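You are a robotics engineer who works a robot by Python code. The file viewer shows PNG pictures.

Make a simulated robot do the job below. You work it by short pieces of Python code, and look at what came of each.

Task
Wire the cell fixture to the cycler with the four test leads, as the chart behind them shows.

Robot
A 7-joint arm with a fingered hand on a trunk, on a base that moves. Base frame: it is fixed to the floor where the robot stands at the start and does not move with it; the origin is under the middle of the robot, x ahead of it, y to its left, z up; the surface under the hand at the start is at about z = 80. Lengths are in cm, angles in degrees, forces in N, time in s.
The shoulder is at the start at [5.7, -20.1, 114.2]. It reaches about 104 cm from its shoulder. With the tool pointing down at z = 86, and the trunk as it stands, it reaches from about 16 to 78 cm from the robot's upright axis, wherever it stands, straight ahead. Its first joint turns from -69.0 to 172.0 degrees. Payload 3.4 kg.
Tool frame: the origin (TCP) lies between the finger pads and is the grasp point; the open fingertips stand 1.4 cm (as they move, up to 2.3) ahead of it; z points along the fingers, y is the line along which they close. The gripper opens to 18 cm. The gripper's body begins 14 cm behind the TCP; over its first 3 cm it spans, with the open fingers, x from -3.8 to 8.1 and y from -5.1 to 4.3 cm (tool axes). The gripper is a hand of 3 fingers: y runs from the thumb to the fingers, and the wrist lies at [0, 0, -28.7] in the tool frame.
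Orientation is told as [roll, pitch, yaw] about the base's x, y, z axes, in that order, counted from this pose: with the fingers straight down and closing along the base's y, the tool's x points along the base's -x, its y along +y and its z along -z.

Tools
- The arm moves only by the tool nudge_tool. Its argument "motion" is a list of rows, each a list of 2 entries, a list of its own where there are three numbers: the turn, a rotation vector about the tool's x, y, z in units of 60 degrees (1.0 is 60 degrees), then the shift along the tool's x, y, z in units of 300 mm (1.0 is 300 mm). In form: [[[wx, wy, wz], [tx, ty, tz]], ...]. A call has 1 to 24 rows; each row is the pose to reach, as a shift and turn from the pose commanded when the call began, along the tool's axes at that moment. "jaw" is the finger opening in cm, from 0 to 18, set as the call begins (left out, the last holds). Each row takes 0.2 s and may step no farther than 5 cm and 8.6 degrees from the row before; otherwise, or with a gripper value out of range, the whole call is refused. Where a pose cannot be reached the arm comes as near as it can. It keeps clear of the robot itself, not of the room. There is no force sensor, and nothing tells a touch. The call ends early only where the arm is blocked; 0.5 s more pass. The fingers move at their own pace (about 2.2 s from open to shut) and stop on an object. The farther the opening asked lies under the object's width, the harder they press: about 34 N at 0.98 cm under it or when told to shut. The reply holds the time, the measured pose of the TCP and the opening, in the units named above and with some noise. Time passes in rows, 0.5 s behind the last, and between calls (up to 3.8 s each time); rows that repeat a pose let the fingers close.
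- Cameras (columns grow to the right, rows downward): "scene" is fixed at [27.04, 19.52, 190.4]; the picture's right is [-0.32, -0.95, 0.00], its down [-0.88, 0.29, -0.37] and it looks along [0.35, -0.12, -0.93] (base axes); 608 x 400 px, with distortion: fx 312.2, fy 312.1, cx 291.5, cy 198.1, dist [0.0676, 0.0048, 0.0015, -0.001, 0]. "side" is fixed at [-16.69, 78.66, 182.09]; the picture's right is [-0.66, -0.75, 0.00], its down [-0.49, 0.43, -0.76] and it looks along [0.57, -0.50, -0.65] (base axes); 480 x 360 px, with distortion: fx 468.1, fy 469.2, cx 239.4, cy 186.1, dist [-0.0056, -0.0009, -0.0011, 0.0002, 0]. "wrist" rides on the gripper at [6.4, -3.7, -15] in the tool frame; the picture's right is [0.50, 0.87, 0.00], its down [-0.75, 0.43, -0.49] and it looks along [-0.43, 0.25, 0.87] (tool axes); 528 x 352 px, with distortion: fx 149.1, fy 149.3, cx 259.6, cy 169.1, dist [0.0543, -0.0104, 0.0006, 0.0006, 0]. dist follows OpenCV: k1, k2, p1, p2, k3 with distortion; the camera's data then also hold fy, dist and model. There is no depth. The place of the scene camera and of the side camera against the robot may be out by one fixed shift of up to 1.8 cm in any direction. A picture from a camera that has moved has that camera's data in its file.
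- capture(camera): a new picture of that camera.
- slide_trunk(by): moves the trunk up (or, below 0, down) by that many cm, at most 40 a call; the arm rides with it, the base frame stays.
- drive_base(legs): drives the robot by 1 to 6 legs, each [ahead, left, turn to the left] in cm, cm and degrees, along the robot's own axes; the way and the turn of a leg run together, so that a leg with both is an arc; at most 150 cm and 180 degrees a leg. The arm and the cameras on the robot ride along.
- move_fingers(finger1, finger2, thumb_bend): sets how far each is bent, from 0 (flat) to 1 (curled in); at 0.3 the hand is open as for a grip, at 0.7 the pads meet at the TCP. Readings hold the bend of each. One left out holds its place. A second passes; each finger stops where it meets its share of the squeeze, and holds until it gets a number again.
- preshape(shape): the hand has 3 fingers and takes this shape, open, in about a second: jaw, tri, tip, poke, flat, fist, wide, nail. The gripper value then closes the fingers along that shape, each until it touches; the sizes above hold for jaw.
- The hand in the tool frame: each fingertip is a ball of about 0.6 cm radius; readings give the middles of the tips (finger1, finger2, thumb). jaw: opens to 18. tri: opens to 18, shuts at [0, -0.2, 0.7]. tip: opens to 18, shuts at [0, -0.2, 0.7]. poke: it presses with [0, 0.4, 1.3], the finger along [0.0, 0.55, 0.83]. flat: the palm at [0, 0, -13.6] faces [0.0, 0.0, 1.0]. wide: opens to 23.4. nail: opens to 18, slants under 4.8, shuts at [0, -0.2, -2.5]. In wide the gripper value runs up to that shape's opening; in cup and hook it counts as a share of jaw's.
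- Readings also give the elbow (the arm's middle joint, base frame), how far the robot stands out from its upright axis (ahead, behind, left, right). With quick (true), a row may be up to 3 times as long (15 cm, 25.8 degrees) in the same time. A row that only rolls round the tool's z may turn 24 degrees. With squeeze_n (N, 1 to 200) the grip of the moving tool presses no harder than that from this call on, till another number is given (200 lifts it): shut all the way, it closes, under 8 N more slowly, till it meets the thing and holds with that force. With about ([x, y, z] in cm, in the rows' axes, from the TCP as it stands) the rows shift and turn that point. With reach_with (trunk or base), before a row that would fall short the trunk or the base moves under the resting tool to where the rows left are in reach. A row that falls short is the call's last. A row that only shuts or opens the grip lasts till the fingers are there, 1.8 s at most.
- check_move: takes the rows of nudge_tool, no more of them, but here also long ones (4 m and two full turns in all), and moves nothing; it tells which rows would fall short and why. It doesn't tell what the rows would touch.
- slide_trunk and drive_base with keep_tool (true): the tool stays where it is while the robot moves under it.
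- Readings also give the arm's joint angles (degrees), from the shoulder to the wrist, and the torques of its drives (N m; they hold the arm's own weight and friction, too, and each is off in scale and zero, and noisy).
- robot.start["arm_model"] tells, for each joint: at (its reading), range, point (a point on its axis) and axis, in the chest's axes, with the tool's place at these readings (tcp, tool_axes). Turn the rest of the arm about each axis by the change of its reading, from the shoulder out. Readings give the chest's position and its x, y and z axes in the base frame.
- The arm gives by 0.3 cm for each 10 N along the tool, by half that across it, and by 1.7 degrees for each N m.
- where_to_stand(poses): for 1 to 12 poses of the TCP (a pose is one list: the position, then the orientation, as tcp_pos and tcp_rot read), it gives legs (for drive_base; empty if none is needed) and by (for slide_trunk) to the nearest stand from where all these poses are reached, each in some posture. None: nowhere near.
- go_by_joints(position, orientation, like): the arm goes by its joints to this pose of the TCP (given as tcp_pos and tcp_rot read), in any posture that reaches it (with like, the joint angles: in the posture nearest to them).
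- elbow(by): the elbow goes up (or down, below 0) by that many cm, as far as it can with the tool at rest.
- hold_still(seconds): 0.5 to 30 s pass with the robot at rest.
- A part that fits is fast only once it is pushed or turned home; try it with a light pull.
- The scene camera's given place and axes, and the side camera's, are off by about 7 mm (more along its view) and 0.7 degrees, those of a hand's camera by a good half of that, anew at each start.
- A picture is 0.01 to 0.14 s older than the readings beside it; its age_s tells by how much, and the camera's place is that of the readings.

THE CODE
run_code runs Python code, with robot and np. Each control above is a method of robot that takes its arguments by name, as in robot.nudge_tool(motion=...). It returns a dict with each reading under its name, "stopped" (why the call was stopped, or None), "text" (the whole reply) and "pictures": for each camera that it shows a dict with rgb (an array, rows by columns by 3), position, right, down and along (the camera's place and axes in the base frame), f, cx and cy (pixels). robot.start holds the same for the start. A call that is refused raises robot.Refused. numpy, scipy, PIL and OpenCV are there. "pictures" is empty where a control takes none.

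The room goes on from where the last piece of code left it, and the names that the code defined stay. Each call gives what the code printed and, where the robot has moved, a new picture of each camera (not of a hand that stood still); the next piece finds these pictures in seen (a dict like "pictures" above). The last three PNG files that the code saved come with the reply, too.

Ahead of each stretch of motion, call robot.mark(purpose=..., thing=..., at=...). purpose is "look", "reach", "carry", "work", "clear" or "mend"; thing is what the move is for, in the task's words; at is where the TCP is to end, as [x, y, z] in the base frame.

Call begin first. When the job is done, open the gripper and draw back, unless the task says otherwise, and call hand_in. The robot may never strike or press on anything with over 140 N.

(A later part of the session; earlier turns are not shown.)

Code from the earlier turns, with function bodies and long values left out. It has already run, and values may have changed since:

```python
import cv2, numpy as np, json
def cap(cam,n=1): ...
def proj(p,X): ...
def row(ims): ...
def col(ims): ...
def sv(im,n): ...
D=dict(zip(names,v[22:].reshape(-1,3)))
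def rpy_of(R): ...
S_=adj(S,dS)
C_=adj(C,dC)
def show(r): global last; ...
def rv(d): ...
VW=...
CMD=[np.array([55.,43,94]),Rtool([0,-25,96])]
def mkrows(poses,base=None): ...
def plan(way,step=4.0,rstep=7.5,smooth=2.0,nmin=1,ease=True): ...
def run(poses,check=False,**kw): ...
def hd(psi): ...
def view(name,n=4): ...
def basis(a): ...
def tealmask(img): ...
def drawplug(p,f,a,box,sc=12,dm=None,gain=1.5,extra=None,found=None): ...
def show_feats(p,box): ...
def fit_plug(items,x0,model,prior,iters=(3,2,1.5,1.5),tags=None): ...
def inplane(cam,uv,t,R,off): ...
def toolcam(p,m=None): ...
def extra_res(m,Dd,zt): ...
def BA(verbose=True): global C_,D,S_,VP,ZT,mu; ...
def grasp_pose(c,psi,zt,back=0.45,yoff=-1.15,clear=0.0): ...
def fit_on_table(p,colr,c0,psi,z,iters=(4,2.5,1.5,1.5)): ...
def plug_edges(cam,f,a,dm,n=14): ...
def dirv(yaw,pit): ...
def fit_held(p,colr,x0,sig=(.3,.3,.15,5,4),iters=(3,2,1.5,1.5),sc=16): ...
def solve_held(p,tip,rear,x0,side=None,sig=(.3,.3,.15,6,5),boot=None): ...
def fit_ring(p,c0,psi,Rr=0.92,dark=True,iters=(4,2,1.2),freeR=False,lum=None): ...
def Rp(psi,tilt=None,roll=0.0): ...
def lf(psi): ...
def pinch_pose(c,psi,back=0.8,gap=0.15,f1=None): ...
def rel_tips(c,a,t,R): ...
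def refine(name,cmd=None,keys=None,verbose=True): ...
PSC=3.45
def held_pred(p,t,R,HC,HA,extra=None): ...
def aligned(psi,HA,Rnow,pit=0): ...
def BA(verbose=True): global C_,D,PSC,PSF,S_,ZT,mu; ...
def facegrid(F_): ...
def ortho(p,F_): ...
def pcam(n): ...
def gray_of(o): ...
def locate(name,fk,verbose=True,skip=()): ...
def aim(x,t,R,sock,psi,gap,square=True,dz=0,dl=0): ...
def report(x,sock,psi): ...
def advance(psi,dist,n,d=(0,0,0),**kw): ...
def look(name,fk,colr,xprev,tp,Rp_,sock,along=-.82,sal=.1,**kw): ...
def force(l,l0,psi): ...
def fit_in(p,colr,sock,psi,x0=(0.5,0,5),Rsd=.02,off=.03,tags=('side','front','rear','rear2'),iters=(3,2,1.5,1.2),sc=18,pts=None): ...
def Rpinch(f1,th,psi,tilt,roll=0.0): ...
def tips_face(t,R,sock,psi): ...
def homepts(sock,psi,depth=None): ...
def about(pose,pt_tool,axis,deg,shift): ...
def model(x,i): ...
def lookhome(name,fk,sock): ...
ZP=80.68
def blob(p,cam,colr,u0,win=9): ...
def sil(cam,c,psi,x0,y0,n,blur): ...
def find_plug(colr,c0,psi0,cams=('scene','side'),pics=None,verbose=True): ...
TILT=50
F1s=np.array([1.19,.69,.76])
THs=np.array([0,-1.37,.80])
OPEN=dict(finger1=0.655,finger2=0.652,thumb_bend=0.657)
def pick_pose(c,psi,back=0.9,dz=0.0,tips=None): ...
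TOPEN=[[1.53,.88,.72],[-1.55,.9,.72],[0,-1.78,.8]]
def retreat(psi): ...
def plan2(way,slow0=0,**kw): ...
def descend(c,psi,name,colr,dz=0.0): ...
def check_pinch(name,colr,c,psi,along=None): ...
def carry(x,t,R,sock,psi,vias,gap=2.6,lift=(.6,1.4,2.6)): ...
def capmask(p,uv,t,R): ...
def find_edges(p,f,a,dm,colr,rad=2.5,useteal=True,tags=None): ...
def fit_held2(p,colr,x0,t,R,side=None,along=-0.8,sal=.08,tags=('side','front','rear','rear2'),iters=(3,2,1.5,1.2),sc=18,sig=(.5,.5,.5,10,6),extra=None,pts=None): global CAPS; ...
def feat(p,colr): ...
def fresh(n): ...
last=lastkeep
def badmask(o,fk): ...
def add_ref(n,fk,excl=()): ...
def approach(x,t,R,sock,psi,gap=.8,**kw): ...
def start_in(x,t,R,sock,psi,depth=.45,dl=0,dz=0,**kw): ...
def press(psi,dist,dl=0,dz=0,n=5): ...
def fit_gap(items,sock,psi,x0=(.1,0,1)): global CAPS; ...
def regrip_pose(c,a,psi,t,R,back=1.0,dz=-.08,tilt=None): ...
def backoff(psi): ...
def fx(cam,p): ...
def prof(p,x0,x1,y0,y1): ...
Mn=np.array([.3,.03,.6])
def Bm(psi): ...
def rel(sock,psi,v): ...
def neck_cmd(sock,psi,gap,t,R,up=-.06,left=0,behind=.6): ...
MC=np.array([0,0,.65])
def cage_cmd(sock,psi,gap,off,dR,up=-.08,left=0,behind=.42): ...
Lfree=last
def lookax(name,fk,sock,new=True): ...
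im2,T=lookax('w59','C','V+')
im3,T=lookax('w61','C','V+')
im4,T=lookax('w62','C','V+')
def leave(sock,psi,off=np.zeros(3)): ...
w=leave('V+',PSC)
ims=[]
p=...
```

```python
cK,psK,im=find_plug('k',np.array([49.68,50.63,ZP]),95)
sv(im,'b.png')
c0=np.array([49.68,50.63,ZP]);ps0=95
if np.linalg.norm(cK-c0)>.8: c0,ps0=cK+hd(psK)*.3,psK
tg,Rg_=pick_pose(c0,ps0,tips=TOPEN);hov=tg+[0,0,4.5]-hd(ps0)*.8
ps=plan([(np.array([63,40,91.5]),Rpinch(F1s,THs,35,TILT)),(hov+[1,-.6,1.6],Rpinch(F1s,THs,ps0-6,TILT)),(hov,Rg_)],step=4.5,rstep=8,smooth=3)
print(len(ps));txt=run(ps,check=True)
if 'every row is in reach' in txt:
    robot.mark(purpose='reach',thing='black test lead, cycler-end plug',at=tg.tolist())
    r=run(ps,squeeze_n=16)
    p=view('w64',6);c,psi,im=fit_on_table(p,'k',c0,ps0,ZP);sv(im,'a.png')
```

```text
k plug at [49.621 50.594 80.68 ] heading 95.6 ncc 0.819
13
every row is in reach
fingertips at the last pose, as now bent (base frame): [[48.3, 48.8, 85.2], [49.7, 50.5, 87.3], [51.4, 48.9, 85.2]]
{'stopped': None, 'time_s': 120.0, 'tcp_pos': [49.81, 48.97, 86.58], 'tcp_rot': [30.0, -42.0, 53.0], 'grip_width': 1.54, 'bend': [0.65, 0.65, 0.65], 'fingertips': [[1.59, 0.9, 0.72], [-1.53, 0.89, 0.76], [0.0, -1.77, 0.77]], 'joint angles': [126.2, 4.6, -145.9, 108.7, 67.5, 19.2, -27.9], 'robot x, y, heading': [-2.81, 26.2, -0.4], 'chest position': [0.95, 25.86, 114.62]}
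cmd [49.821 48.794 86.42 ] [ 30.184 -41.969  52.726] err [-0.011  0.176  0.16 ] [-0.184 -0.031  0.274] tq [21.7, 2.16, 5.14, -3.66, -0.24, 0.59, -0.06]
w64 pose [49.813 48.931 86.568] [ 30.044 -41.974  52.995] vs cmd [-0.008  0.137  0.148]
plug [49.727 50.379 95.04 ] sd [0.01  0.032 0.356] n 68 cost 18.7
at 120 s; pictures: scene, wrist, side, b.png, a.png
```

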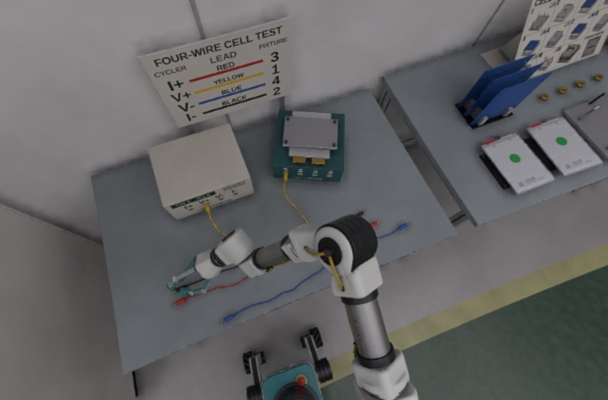

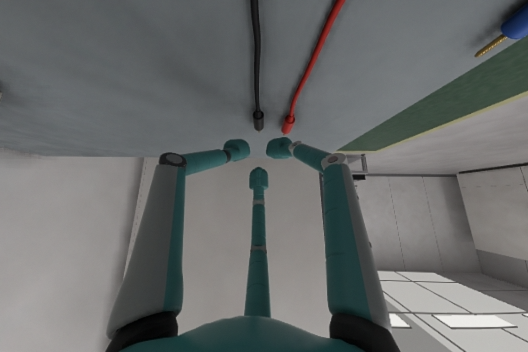

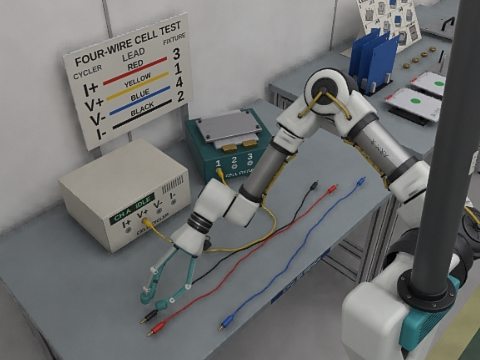

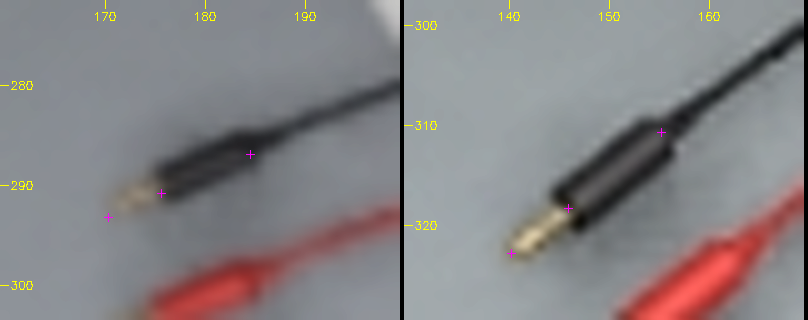

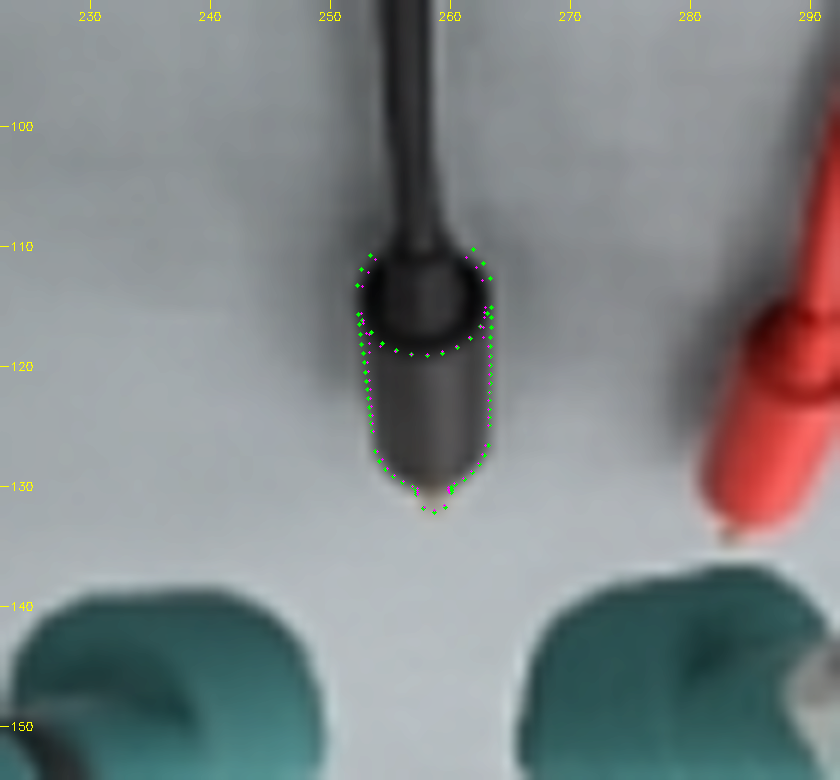

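```python
print(last['text'][:900])
cm=descend(c,psi,'w65','k') if False else descend(c,psi,'w64','k')
x,im,t,R,p=check_pinch('w65','k',c,psi);sv(im,'a.png')
```

```text
time_s: 120.0
tcp_pos: [49.81, 48.97, 86.58]
tcp_rot: [30.0, -42.0, 53.0]
grip_width: 1.54
shape: fingers
bend: [0.65, 0.65, 0.65]
fingertips: [[1.59, 0.9, 0.72], [-1.53, 0.89, 0.76], [0.0, -1.77, 0.77]]
joint angles: [126.2, 4.6, -145.9, 108.7, 67.5, 19.2, -27.9]
joint torques: [21.7, 2.16, 5.14, -3.66, -0.24, 0.59, -0.06]
elbow: [37.24, 4.48, 130.9]
joints allow a turn about the tool's z of: [200.0, -240.0]
trunk travel left (down, up): [-25.0, 29.2]
robot x, y, heading: [-2.81, 26.2, -0.4]
stands out: [59.9, 26.8, 26.3, 29.0]
chest position: [0.95, 25.86, 114.62]
chest axes: [[0.9922, -0.0038, -0.1245], [0.0041, 1.0, 0.0019], [0.1245, -0.0024, 0.9922]]
{'stopped': None, 'time_s': 121.2, 'tcp_pos': [49.99, 49.52, 81.96], 'tcp_rot': [30.3, -41.9, 52.8], 'grip_width': 1.49, 'bend': [0.65, 0.65, 0.65], 'fingertips': [[1.59, 0.9, 0.72], [-1.53, 0.89, 0.76], [0.01, -1.7, 0.74]], 'joint angles': [117.7, 6.8, -142.5, 105.6, 63.7, 14.1, -29.7], 'robot x, y, heading': [-2.81, 26.21, -0.4], 'chest position': [1.02, 25.97, 114.42]}
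cmd [49.831 49.256 81.805] [ 30.325 -41.964  52.497] err [0.159 0.264 0.155] [-0.025  0.064  0.303] tq [21.79, 1.09, 5.84, -2.43, -0.47, 0.31, -0.12]
w65 pose [50.007 49.494 81.94 ] [ 30.334 -41.896  52.749] vs cmd [0.176 0.238 0.134]
held [49.77  50.388 80.75  95.747  0.371  0.624] sd [0.009 0.079 0.029 0.403 0.507 0.009] n 56 cost 6.9 tip px [[260.05  160.562]]
tips (along,left,up) f1,f2,thumb: [[-0.92, 1.42, 0.01], [0.82, -0.17, 2.05], [-0.93, -1.62, 0.07]]
at 121 s; pictures: scene, wrist, side, a.png
```

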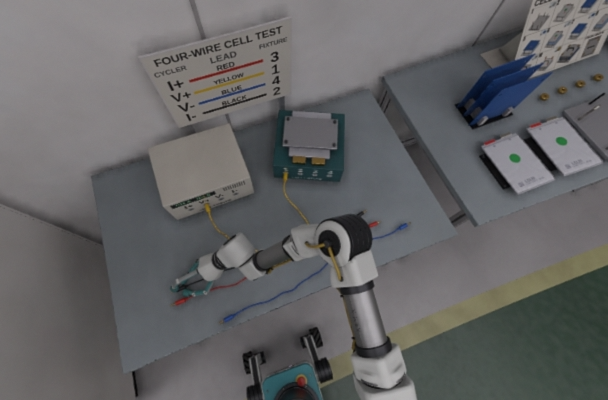

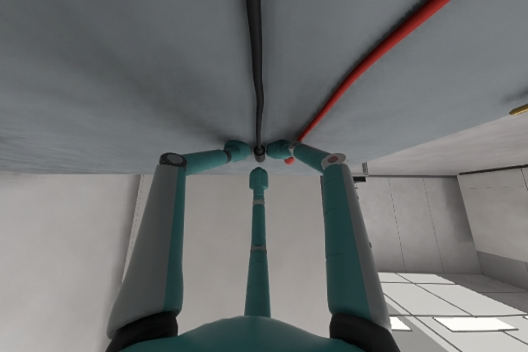

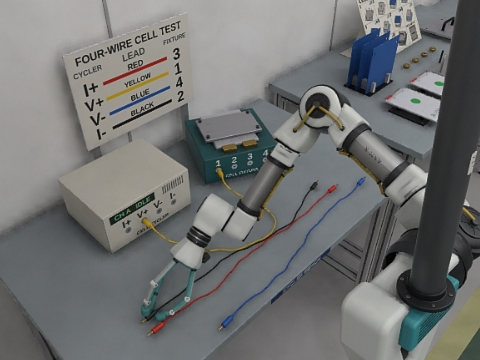

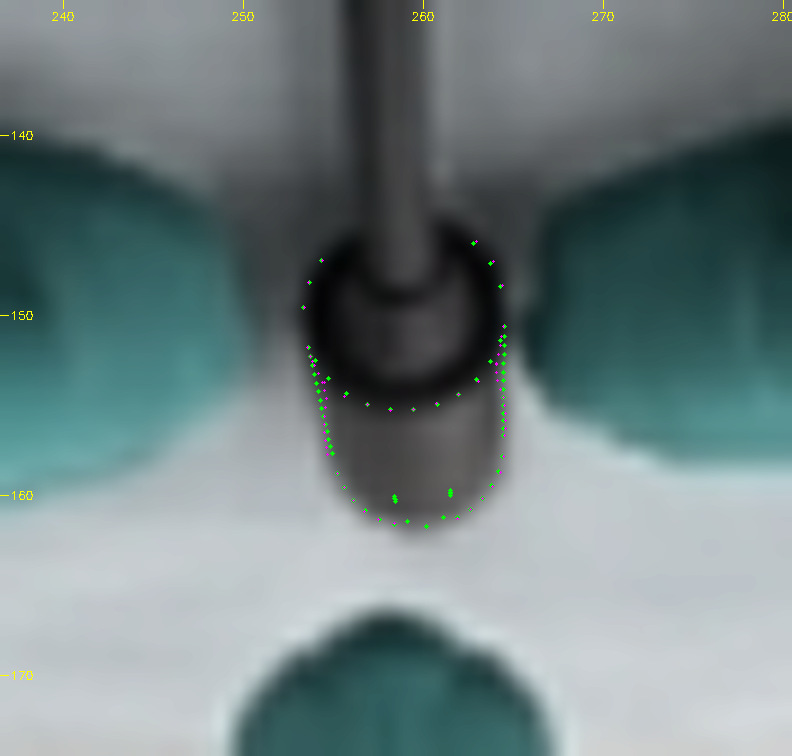

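```python
r=show(robot.move_fingers(finger1=.72,thumb_bend=.72))
c=np.r_[x[:2],ZP];psi=x[3]
x,im,t,R,p=check_pinch('w66','k',c,psi);sv(im,'a.png')
T=np.array(last['fingertips']);print('sep',np.linalg.norm(T[0]-T[2]))
ps=carry(x,t,R,'I-',PSC,[([57,42,90],65),([64,30,89.5],20)])
print(len(ps));run(ps,check=True)
```

```text
{'stopped': None, 'time_s': 122.8, 'tcp_pos': [49.77, 49.56, 81.9], 'tcp_rot': [30.4, -42.0, 52.3], 'grip_width': 0.69, 'bend': [0.71, 0.65, 0.67], 'fingertips': [[0.16, 0.52, 0.42], [-1.53, 0.89, 0.76], [-0.03, -1.53, 0.94]], 'joint angles': [117.2, 7.4, -141.7, 106.0, 64.0, 13.1, -30.2], 'robot x, y, heading': [-2.82, 26.21, -0.4], 'chest position': [0.97, 25.93, 114.42]}
w66 pose [49.833 49.531 81.889] [ 30.405 -41.984  52.312] vs cmd [0.002 0.275 0.084]
held [50.679 50.401 80.285 85.576  0.426  0.629] sd [0.049 0.081 0.069 0.957 1.068 0.034] n 18 cost 13.1 tip px [[248.644 157.466]]
tips (along,left,up) f1,f2,thumb: [[-0.6, 1.36, 1.43], [0.78, 1.04, 2.47], [-0.49, -0.52, 0.45]]
sep 2.1234406043023664
17
every row is in reach
fingertips at the last pose, as now bent (base frame): [[69.0, 25.4, 86.9], [70.3, 25.2, 87.9], [69.1, 23.5, 85.8]]
at 123 s; pictures: scene, wrist, side, a.png
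```

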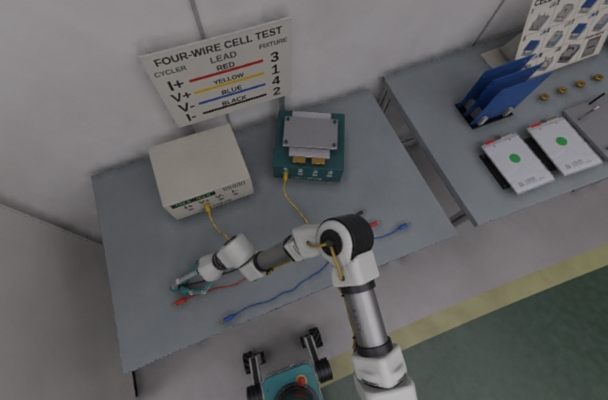

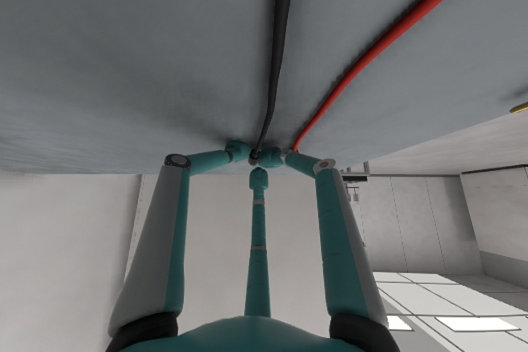

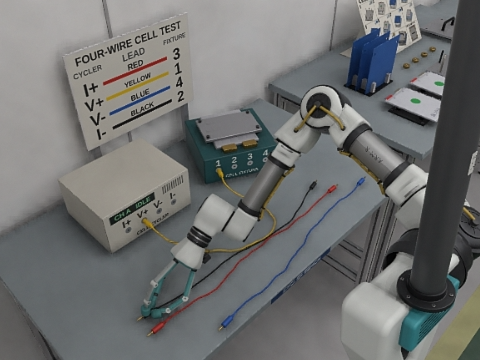

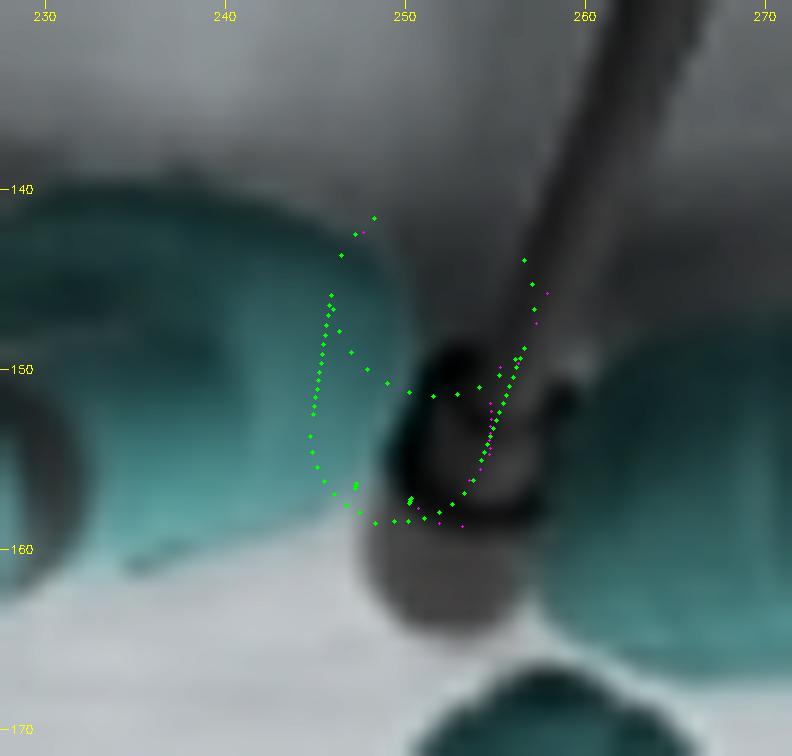

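```python
def check_pinch2(name,colr,psi,along=-.8,new=True,pit=0):
    p=view(name) if new else fresh(name);t,R=VW[name][1:];T=np.array(last['fingertips'])@R.T+t;m=(T[0]+T[2])/2
    x,im=fit_held2(p,colr,np.r_[m-dirv(psi,pit)*along,psi,pit],t,R,along=along,sal=.08,sig=(.5,.5,.4,6,4),iters=(2.5,2,1.5,1.2));return x,im,t,R,p
x,im,t,R,p=check_pinch2('w66','k',psi-2,along=-.75,new=False)
sS=cap('side',6);q=fx(S_,sS);u=proj(q,x[:3])[0]
sv(row([im,drawplug(q,x[:3]+dirv(*x[3:5])*1.5,dirv(*x[3:5]),(u[0]-18,u[1]-20,u[0]+18,u[1]+18),20,gain=1.3)]),'a.png')
```

```text
held [50.304 50.632 81.056 87.889 -0.383  0.647] sd [0.021 0.079 0.038 1.069 0.707 0.022] n 19 cost 1.3 tip px [[252.111 162.858]]
tips (along,left,up) f1,f2,thumb: [[-0.78, 1.0, 0.65], [0.58, 0.63, 1.71], [-0.73, -0.89, -0.33]]
at 123 s; pictures: a.png
```

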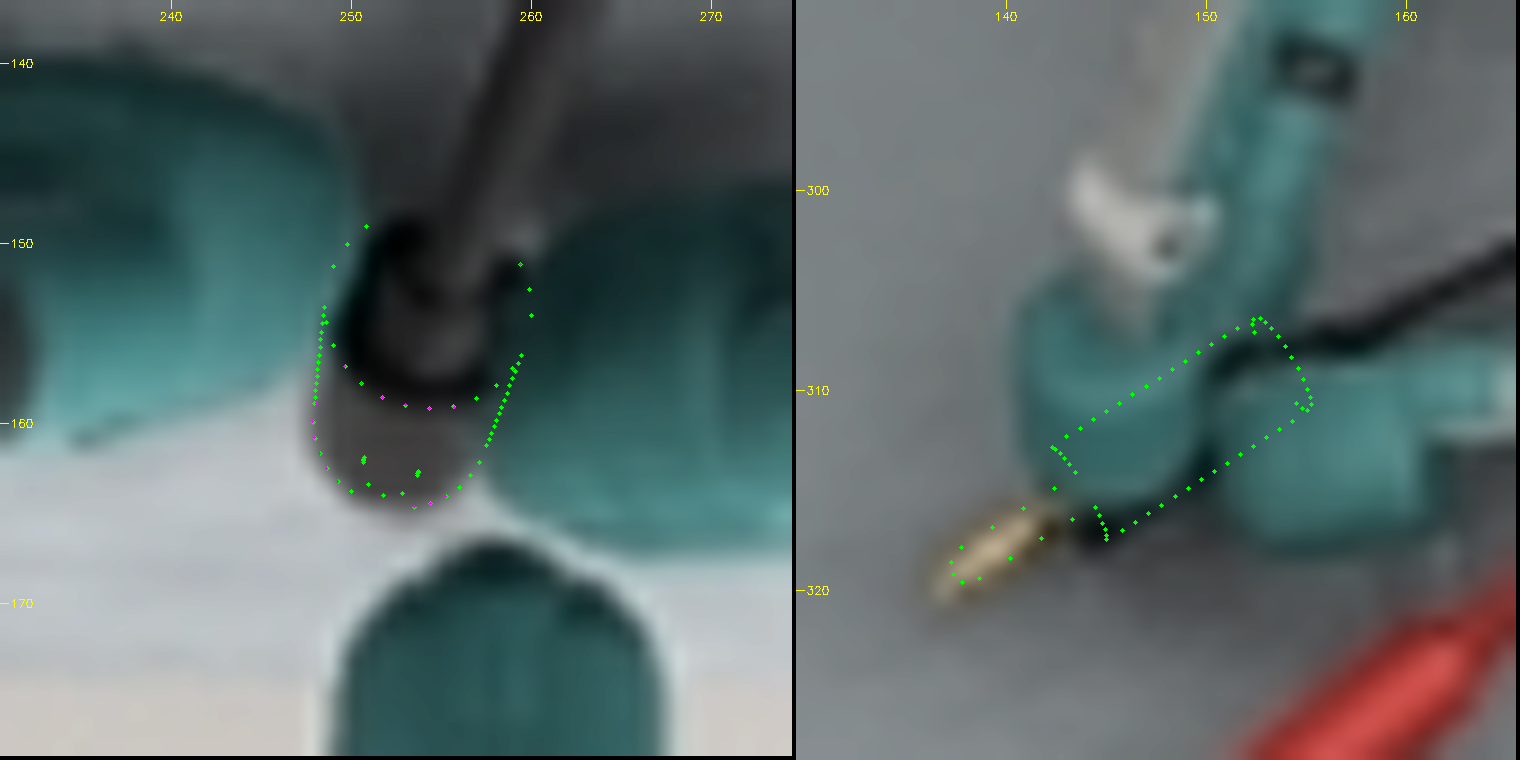

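```python
ps=carry(x,t,R,'I-',PSC,[([57,42,89.5],62),([64,29,89],18)])
print(len(ps));txt=run(ps,check=True)
if 'every row is in reach' in txt:
    robot.mark(purpose='carry',thing='black test lead to cycler socket I-',at=ps[-1][0].tolist())
    r=run(ps);xp,tp,Rp_=x,t,R
    x,t,R,p=look('w67','C','k',xp,tp,Rp_,'I-',along=-.8,sal=.1)
```

```text
17
every row is in reach
fingertips at the last pose, as now bent (base frame): [[68.8, 25.1, 86.1], [70.1, 24.8, 87.1], [68.9, 23.2, 85.0]]
{'stopped': None, 'time_s': 126.7, 'tcp_pos': [68.45, 24.43, 86.15], 'tcp_rot': [30.5, -42.2, -32.4], 'grip_width': 0.73, 'bend': [0.73, 0.65, 0.67], 'fingertips': [[-0.45, 0.16, 0.26], [-1.53, 0.89, 0.76], [-0.01, -1.93, 1.02]], 'joint angles': [88.0, 34.4, -103.0, 116.1, 22.6, -70.7, 29.8], 'robot x, y, heading': [-2.81, 26.21, -0.4], 'chest position': [0.97, 25.64, 114.26]}
cmd [68.467 24.467 86.255] [ 30.707 -42.295 -32.473] err [-0.017 -0.037 -0.105] [-0.207  0.095  0.073] tq [21.32, -0.49, 9.12, 1.02, -1.07, 0.0, -0.13]
w67 pose [68.459 24.461 86.095] [ 30.59  -42.205 -32.444] vs cmd [-0.009 -0.006 -0.16 ]
w67 located [68.449 24.443 86.014] d [-0.01  -0.019 -0.081 -0.06   0.059 -0.03 ] n 61 rms 0.05 vs cmd [-0.018 -0.025 -0.241]
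held [69.628 24.13  85.681  9.249 13.039  0.584] sd [0.109 0.04  0.055 1.727 2.01  0.03 ] n 18 cost 13.0 tip px [[254.746 171.395]]
tips (along,left,up) f1,f2,thumb: [[-0.48, 0.41, 0.65], [0.86, 0.52, 1.04], [-1.15, -1.19, -0.8]]
TIP vs socket: along -2.69 left 0.36 up 0.99  yaw 5.9 pitch 13.0
in tool [-0.638 -0.205  1.072] before [-0.305 -0.447  1.354]
at 127 s; pictures: scene, wrist, side, a.png
```

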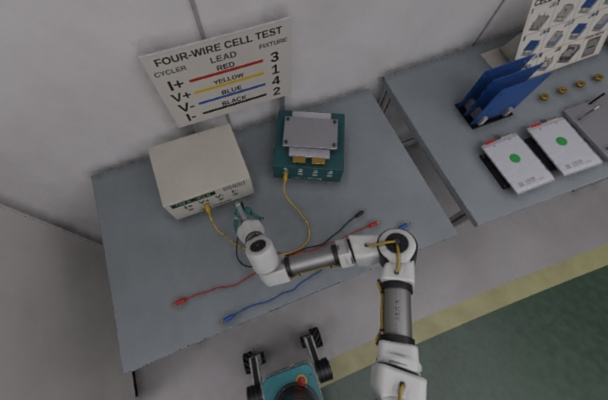

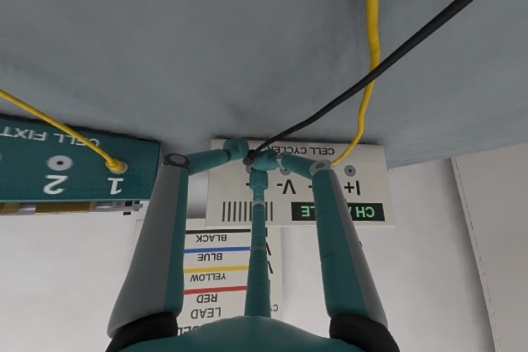

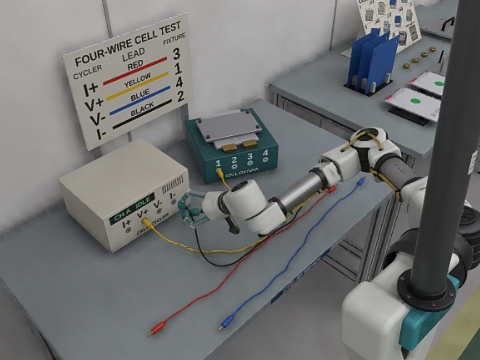

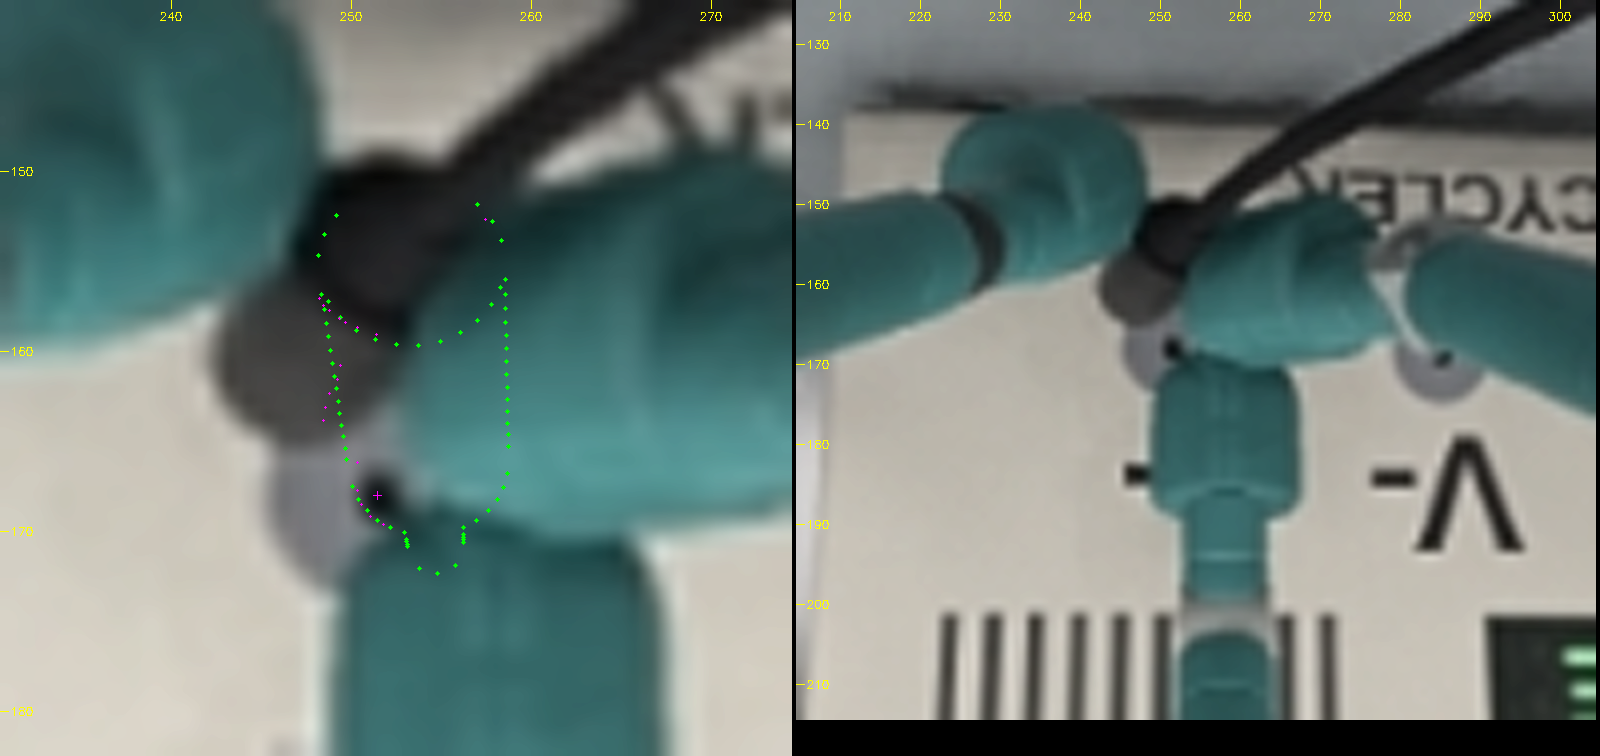

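```python
p=pcam('w67');t,R=VP['w67'];T=np.array(last['fingertips'])@R.T+t;m=(T[0]+T[2])/2
x,im=fit_held2(p,'k',np.r_[m+dirv(PSC-11,0)*.8,PSC-11,0],t,R,along=-.8,sal=.15,pts=[(-1.5,np.array([252.3,154.3]),1.),(1.5,np.array([247.3,160.2]),.7)],iters=(2,1.5,1.2),extra=proj(p,D['I-']))
report(x,'I-',PSC)
sS=cap('side',6);q=fx(S_,sS);u=proj(q,x[:3])[0];sC=cap('scene',6);q2=fx(C_,sC);u2=proj(q2,x[:3])[0]
sv(row([im,col([drawplug(q,x[:3]+dirv(*x[3:5])*1.5,dirv(*x[3:5]),(u[0]-18,u[1]-12,u[0]+14,u[1]+8),19,gain=1.3),drawplug(q2,x[:3]+dirv(*x[3:5])*1.5,dirv(*x[3:5]),(u2[0]-16,u2[1]-12,u2[0]+16,u2[1]+8),19,gain=1.3)])]),'a.png')
```

```text
held [69.752 23.609 85.269 -7.554  1.042  0.61 ] sd [0.148 0.032 0.043 0.894 0.796 0.019] n 24 cost 3.0 tip px [[244.486 163.816]]
tips (along,left,up) f1,f2,thumb: [[-0.88, 0.72, 0.96], [0.27, 1.17, 1.62], [-0.75, -0.91, -0.61]]
TIP vs socket: along -2.55 left -1.12 up -0.10  yaw -10.9 pitch 1.0
at 127 s; pictures: a.png
```

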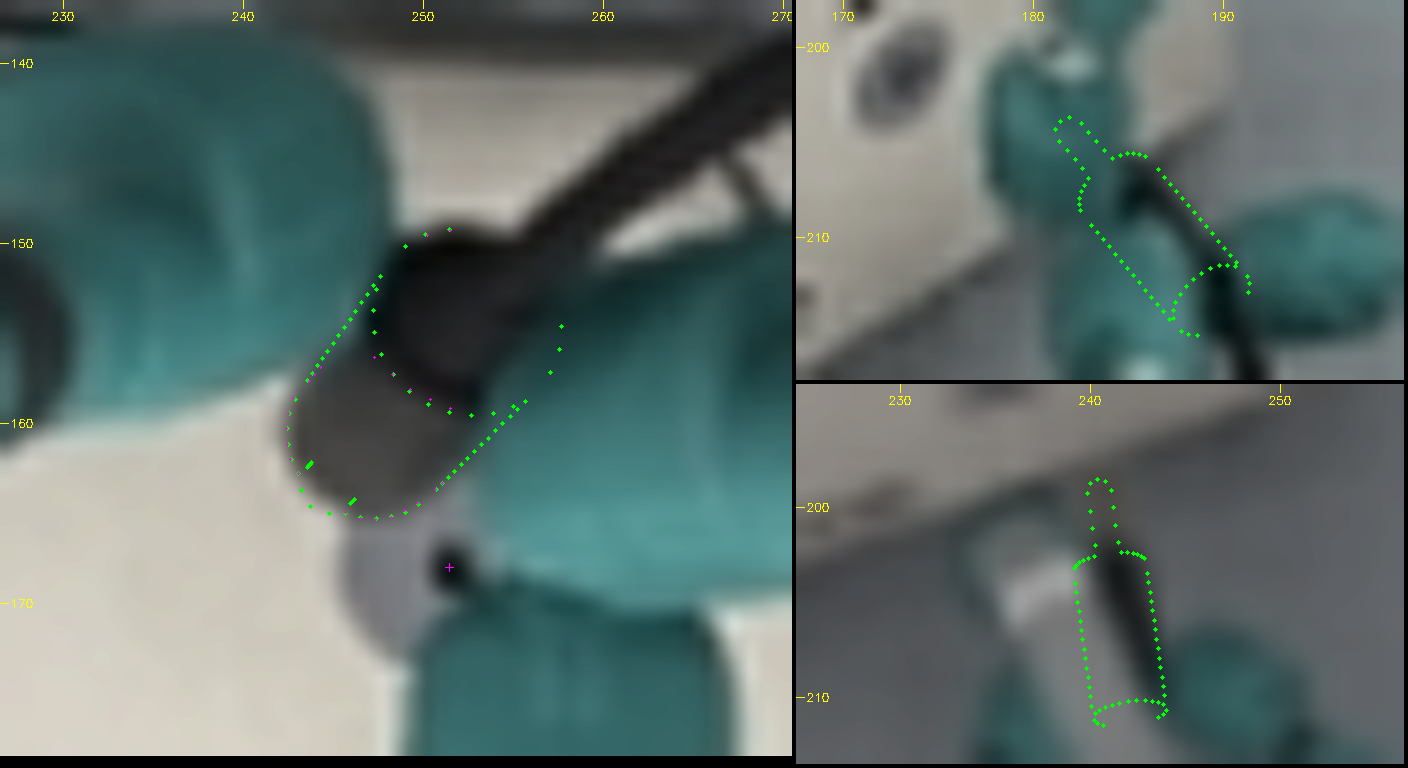

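```python
r=approach(x,t,R,'I-',PSC,gap=.8);xp,tp,Rp_=x,t,R
x,t,R,p=look('w68','C','k',xp,tp,Rp_,'I-',along=-.8,sal=.15,iters=(2,1.5,1.2))
```

```text
{'stopped': None, 'time_s': 127.9, 'tcp_pos': [70.03, 24.67, 86.47], 'tcp_rot': [30.2, -41.2, -21.5], 'grip_width': 0.73, 'bend': [0.73, 0.65, 0.67], 'fingertips': [[-0.45, 0.16, 0.26], [-1.53, 0.89, 0.76], [-0.01, -1.93, 1.02]], 'joint angles': [90.8, 38.1, -104.0, 113.9, 27.3, -56.4, 19.3], 'robot x, y, heading': [-2.81, 26.21, -0.4], 'chest position': [1.04, 25.75, 114.42]}
cmd [70.006 24.805 86.441] [ 30.122 -41.348 -21.224] err [ 0.024 -0.135  0.029] [ 0.078  0.148 -0.276] tq [21.94, -0.78, 9.5, 1.02, -1.05, 0.24, -0.11]
w68 pose [70.01  24.77  86.443] [ 30.259 -41.218 -21.451] vs cmd [ 0.004 -0.035  0.001]
w68 located [70.041 24.837 86.404] d [ 0.031  0.067 -0.039 -0.027  0.017  0.003] n 29 rms 0.03 vs cmd [ 0.035  0.032 -0.037]
held [71.472 24.249 85.65   3.657  1.024  0.592] sd [0.144 0.052 0.046 0.909 0.836 0.019] n 24 cost 2.4 tip px [[244.525 164.314]]
tips (along,left,up) f1,f2,thumb: [[-0.87, 0.74, 0.96], [0.29, 1.17, 1.6], [-0.78, -0.89, -0.62]]
TIP vs socket: along -0.74 left 0.06 up 0.28  yaw 0.4 pitch 1.0
in tool [-0.667 -0.819  1.359] before [-0.646 -0.812  1.368]
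at 128 s; pictures: scene, wrist, side, a.png
```

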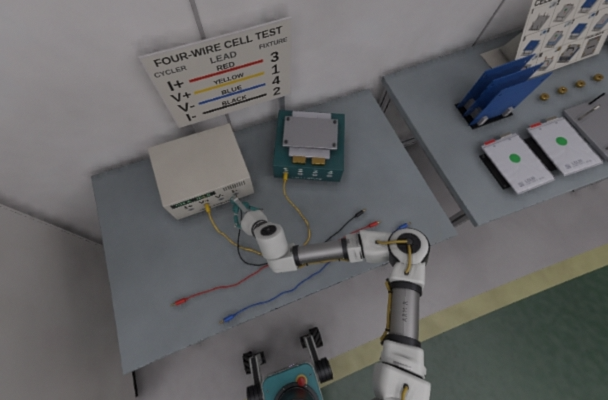

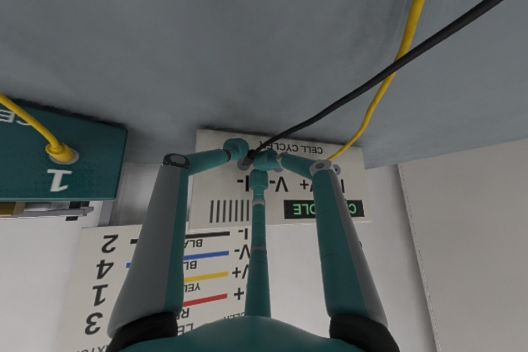

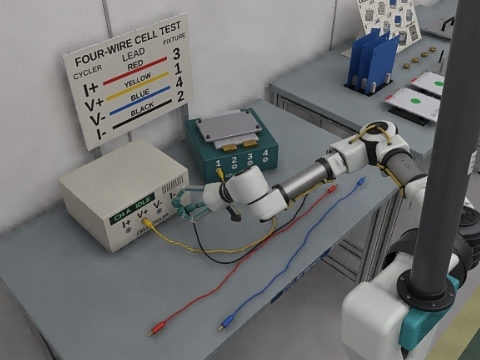

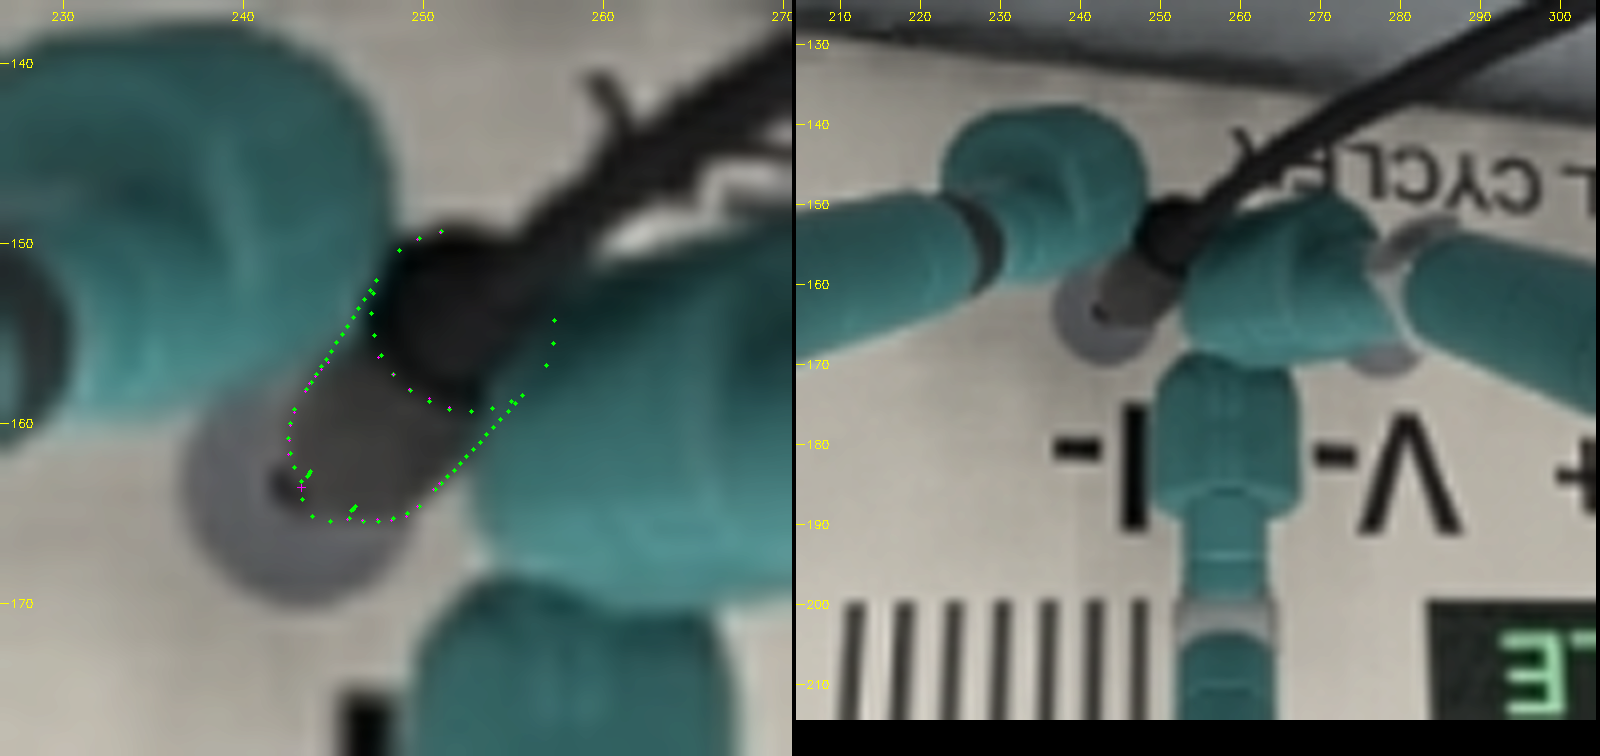

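```python
r=run([aim(x,t,R,'I-',PSC,.3)]);xp,tp,Rp_=x,t,R
x,t,R,p=look('w69','C','k',xp,tp,Rp_,'I-',along=-.8,sal=.15,iters=(2,1.5,1.2))
```

```text
{'stopped': None, 'time_s': 128.7, 'tcp_pos': [70.45, 24.86, 86.2], 'tcp_rot': [29.7, -40.7, -21.0], 'grip_width': 0.73, 'bend': [0.73, 0.65, 0.67], 'fingertips': [[-0.45, 0.16, 0.26], [-1.53, 0.89, 0.76], [-0.01, -1.93, 1.02]], 'joint angles': [91.1, 37.5, -104.0, 112.8, 28.7, -56.1, 18.5], 'robot x, y, heading': [-2.81, 26.21, -0.4], 'chest position': [1.04, 25.76, 114.43]}
cmd [70.46  24.8   86.247] [ 29.556 -40.418 -21.205] err [-0.01   0.06  -0.047] [ 0.144 -0.282  0.205] tq [20.99, -0.64, 9.42, 1.07, -0.95, 0.29, -0.11]
w69 pose [70.457 24.908 86.211] [ 29.698 -40.676 -21.007] vs cmd [-0.003  0.108 -0.036]
w69 located [70.491 24.917 86.109] d [ 0.033  0.009 -0.102 -0.032  0.025 -0.018] n 35 rms 0.05 vs cmd [ 0.031  0.117 -0.137]
held [71.915 24.315 85.338  3.455  0.423  0.589] sd [0.144 0.052 0.048 0.925 0.863 0.019] n 25 cost 6.3 tip px [[244.332 164.312]]
tips (along,left,up) f1,f2,thumb: [[-0.87, 0.75, 0.96], [0.29, 1.19, 1.6], [-0.78, -0.88, -0.61]]
TIP vs socket: along -0.29 left 0.09 up -0.07  yaw 0.1 pitch 0.4
in tool [-0.669 -0.833  1.358] before [-0.667 -0.819  1.359]
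at 129 s; pictures: scene, wrist, side, a.png
```

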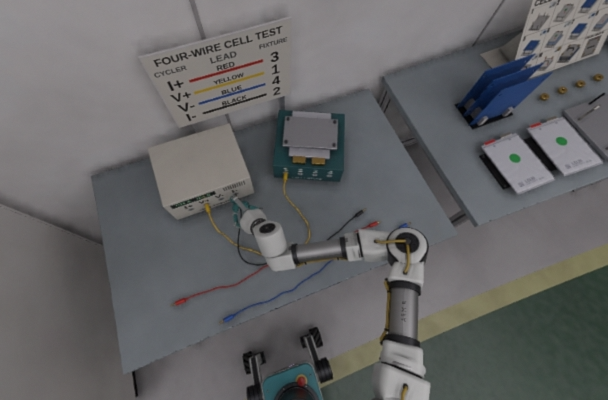

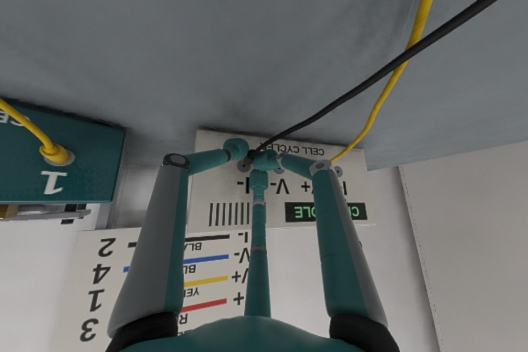

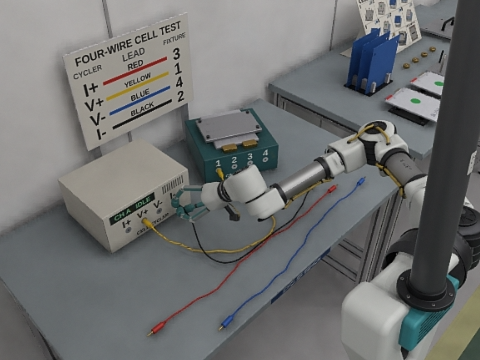

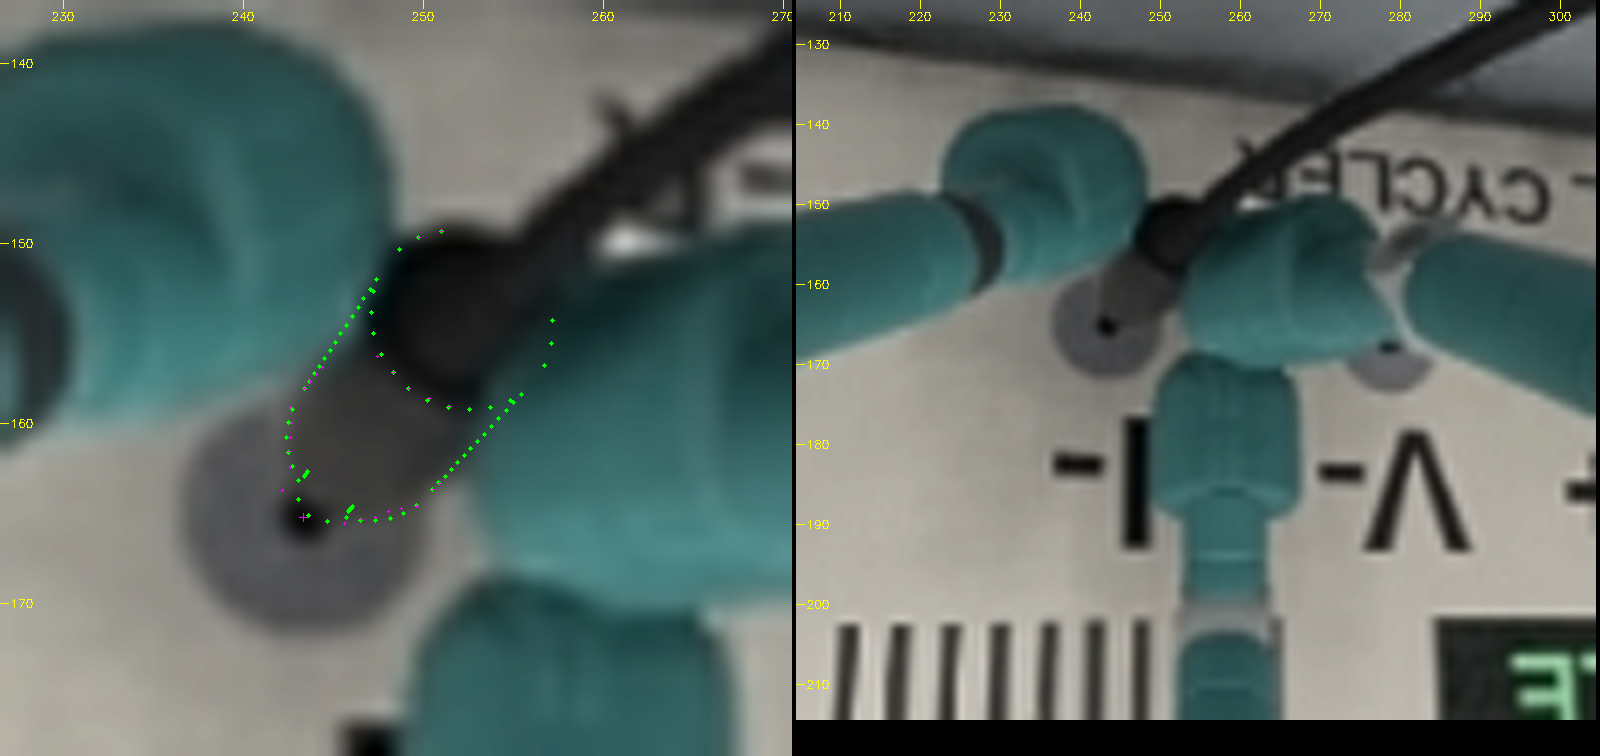

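```python
robot.mark(purpose='work',thing='black test lead, plug into I-',at=aim(x,t,R,'I-',PSC,-1.3)[0].tolist())
L0=last
r=run([aim(x,t,R,'I-',PSC,-d,square=False) for d in(-.1,.15,.4,.7)]);force(last,L0,PSC);xp,tp,Rp_=x,t,R
x,t,R,p=look('w70','C','k',xp,tp,Rp_,'I-',along=-.8,sal=.3,iters=(2,1.5,1.2))
```

```text
{'stopped': None, 'time_s': 130.1, 'tcp_pos': [71.3, 24.83, 86.15], 'tcp_rot': [29.6, -40.4, -21.2], 'grip_width': 0.73, 'bend': [0.73, 0.65, 0.67], 'fingertips': [[-0.31, 0.16, 0.21], [-1.53, 0.89, 0.76], [-0.01, -1.93, 1.02]], 'joint angles': [91.2, 37.1, -103.7, 111.2, 29.8, -55.3, 17.7], 'robot x, y, heading': [-2.82, 26.21, -0.4], 'chest position': [1.0, 25.77, 114.43]}
cmd [71.454 24.769 86.315] [ 29.556 -40.418 -21.205] err [-0.154  0.061 -0.165] [0.044 0.018 0.005] tq [23.27, 1.17, 10.32, -0.66, -1.36, -0.03, -0.11]
hand pushes with (along,left,up) N: [ 2.8 -1.2  1.1]
w70 pose [71.326 24.857 86.16 ] [ 29.662 -40.454 -21.229] vs cmd [-0.128  0.089 -0.155]
w70 located [71.278 24.801 86.148] d [-0.048 -0.057 -0.012  0.092  0.061  0.024] n 46 rms 0.05 vs cmd [-0.176  0.032 -0.167]
held [72.685 24.239 85.359  4.432  3.008  0.573] sd [0.259 0.083 0.083 1.012 0.93  0.027] n 24 cost 4.7 tip px [[245.102 165.372]]
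tips (along,left,up) f1,f2,thumb: [[-0.93, 0.76, 0.96], [0.4, 1.14, 1.59], [-0.81, -0.91, -0.57]]
TIP vs socket: along 0.47 left 0.02 up 0.10  yaw 1.1 pitch 3.0
in tool [-0.643 -0.797  1.367] before [-0.669 -0.833  1.358]
at 130 s; pictures: scene, wrist, side, a.png
```

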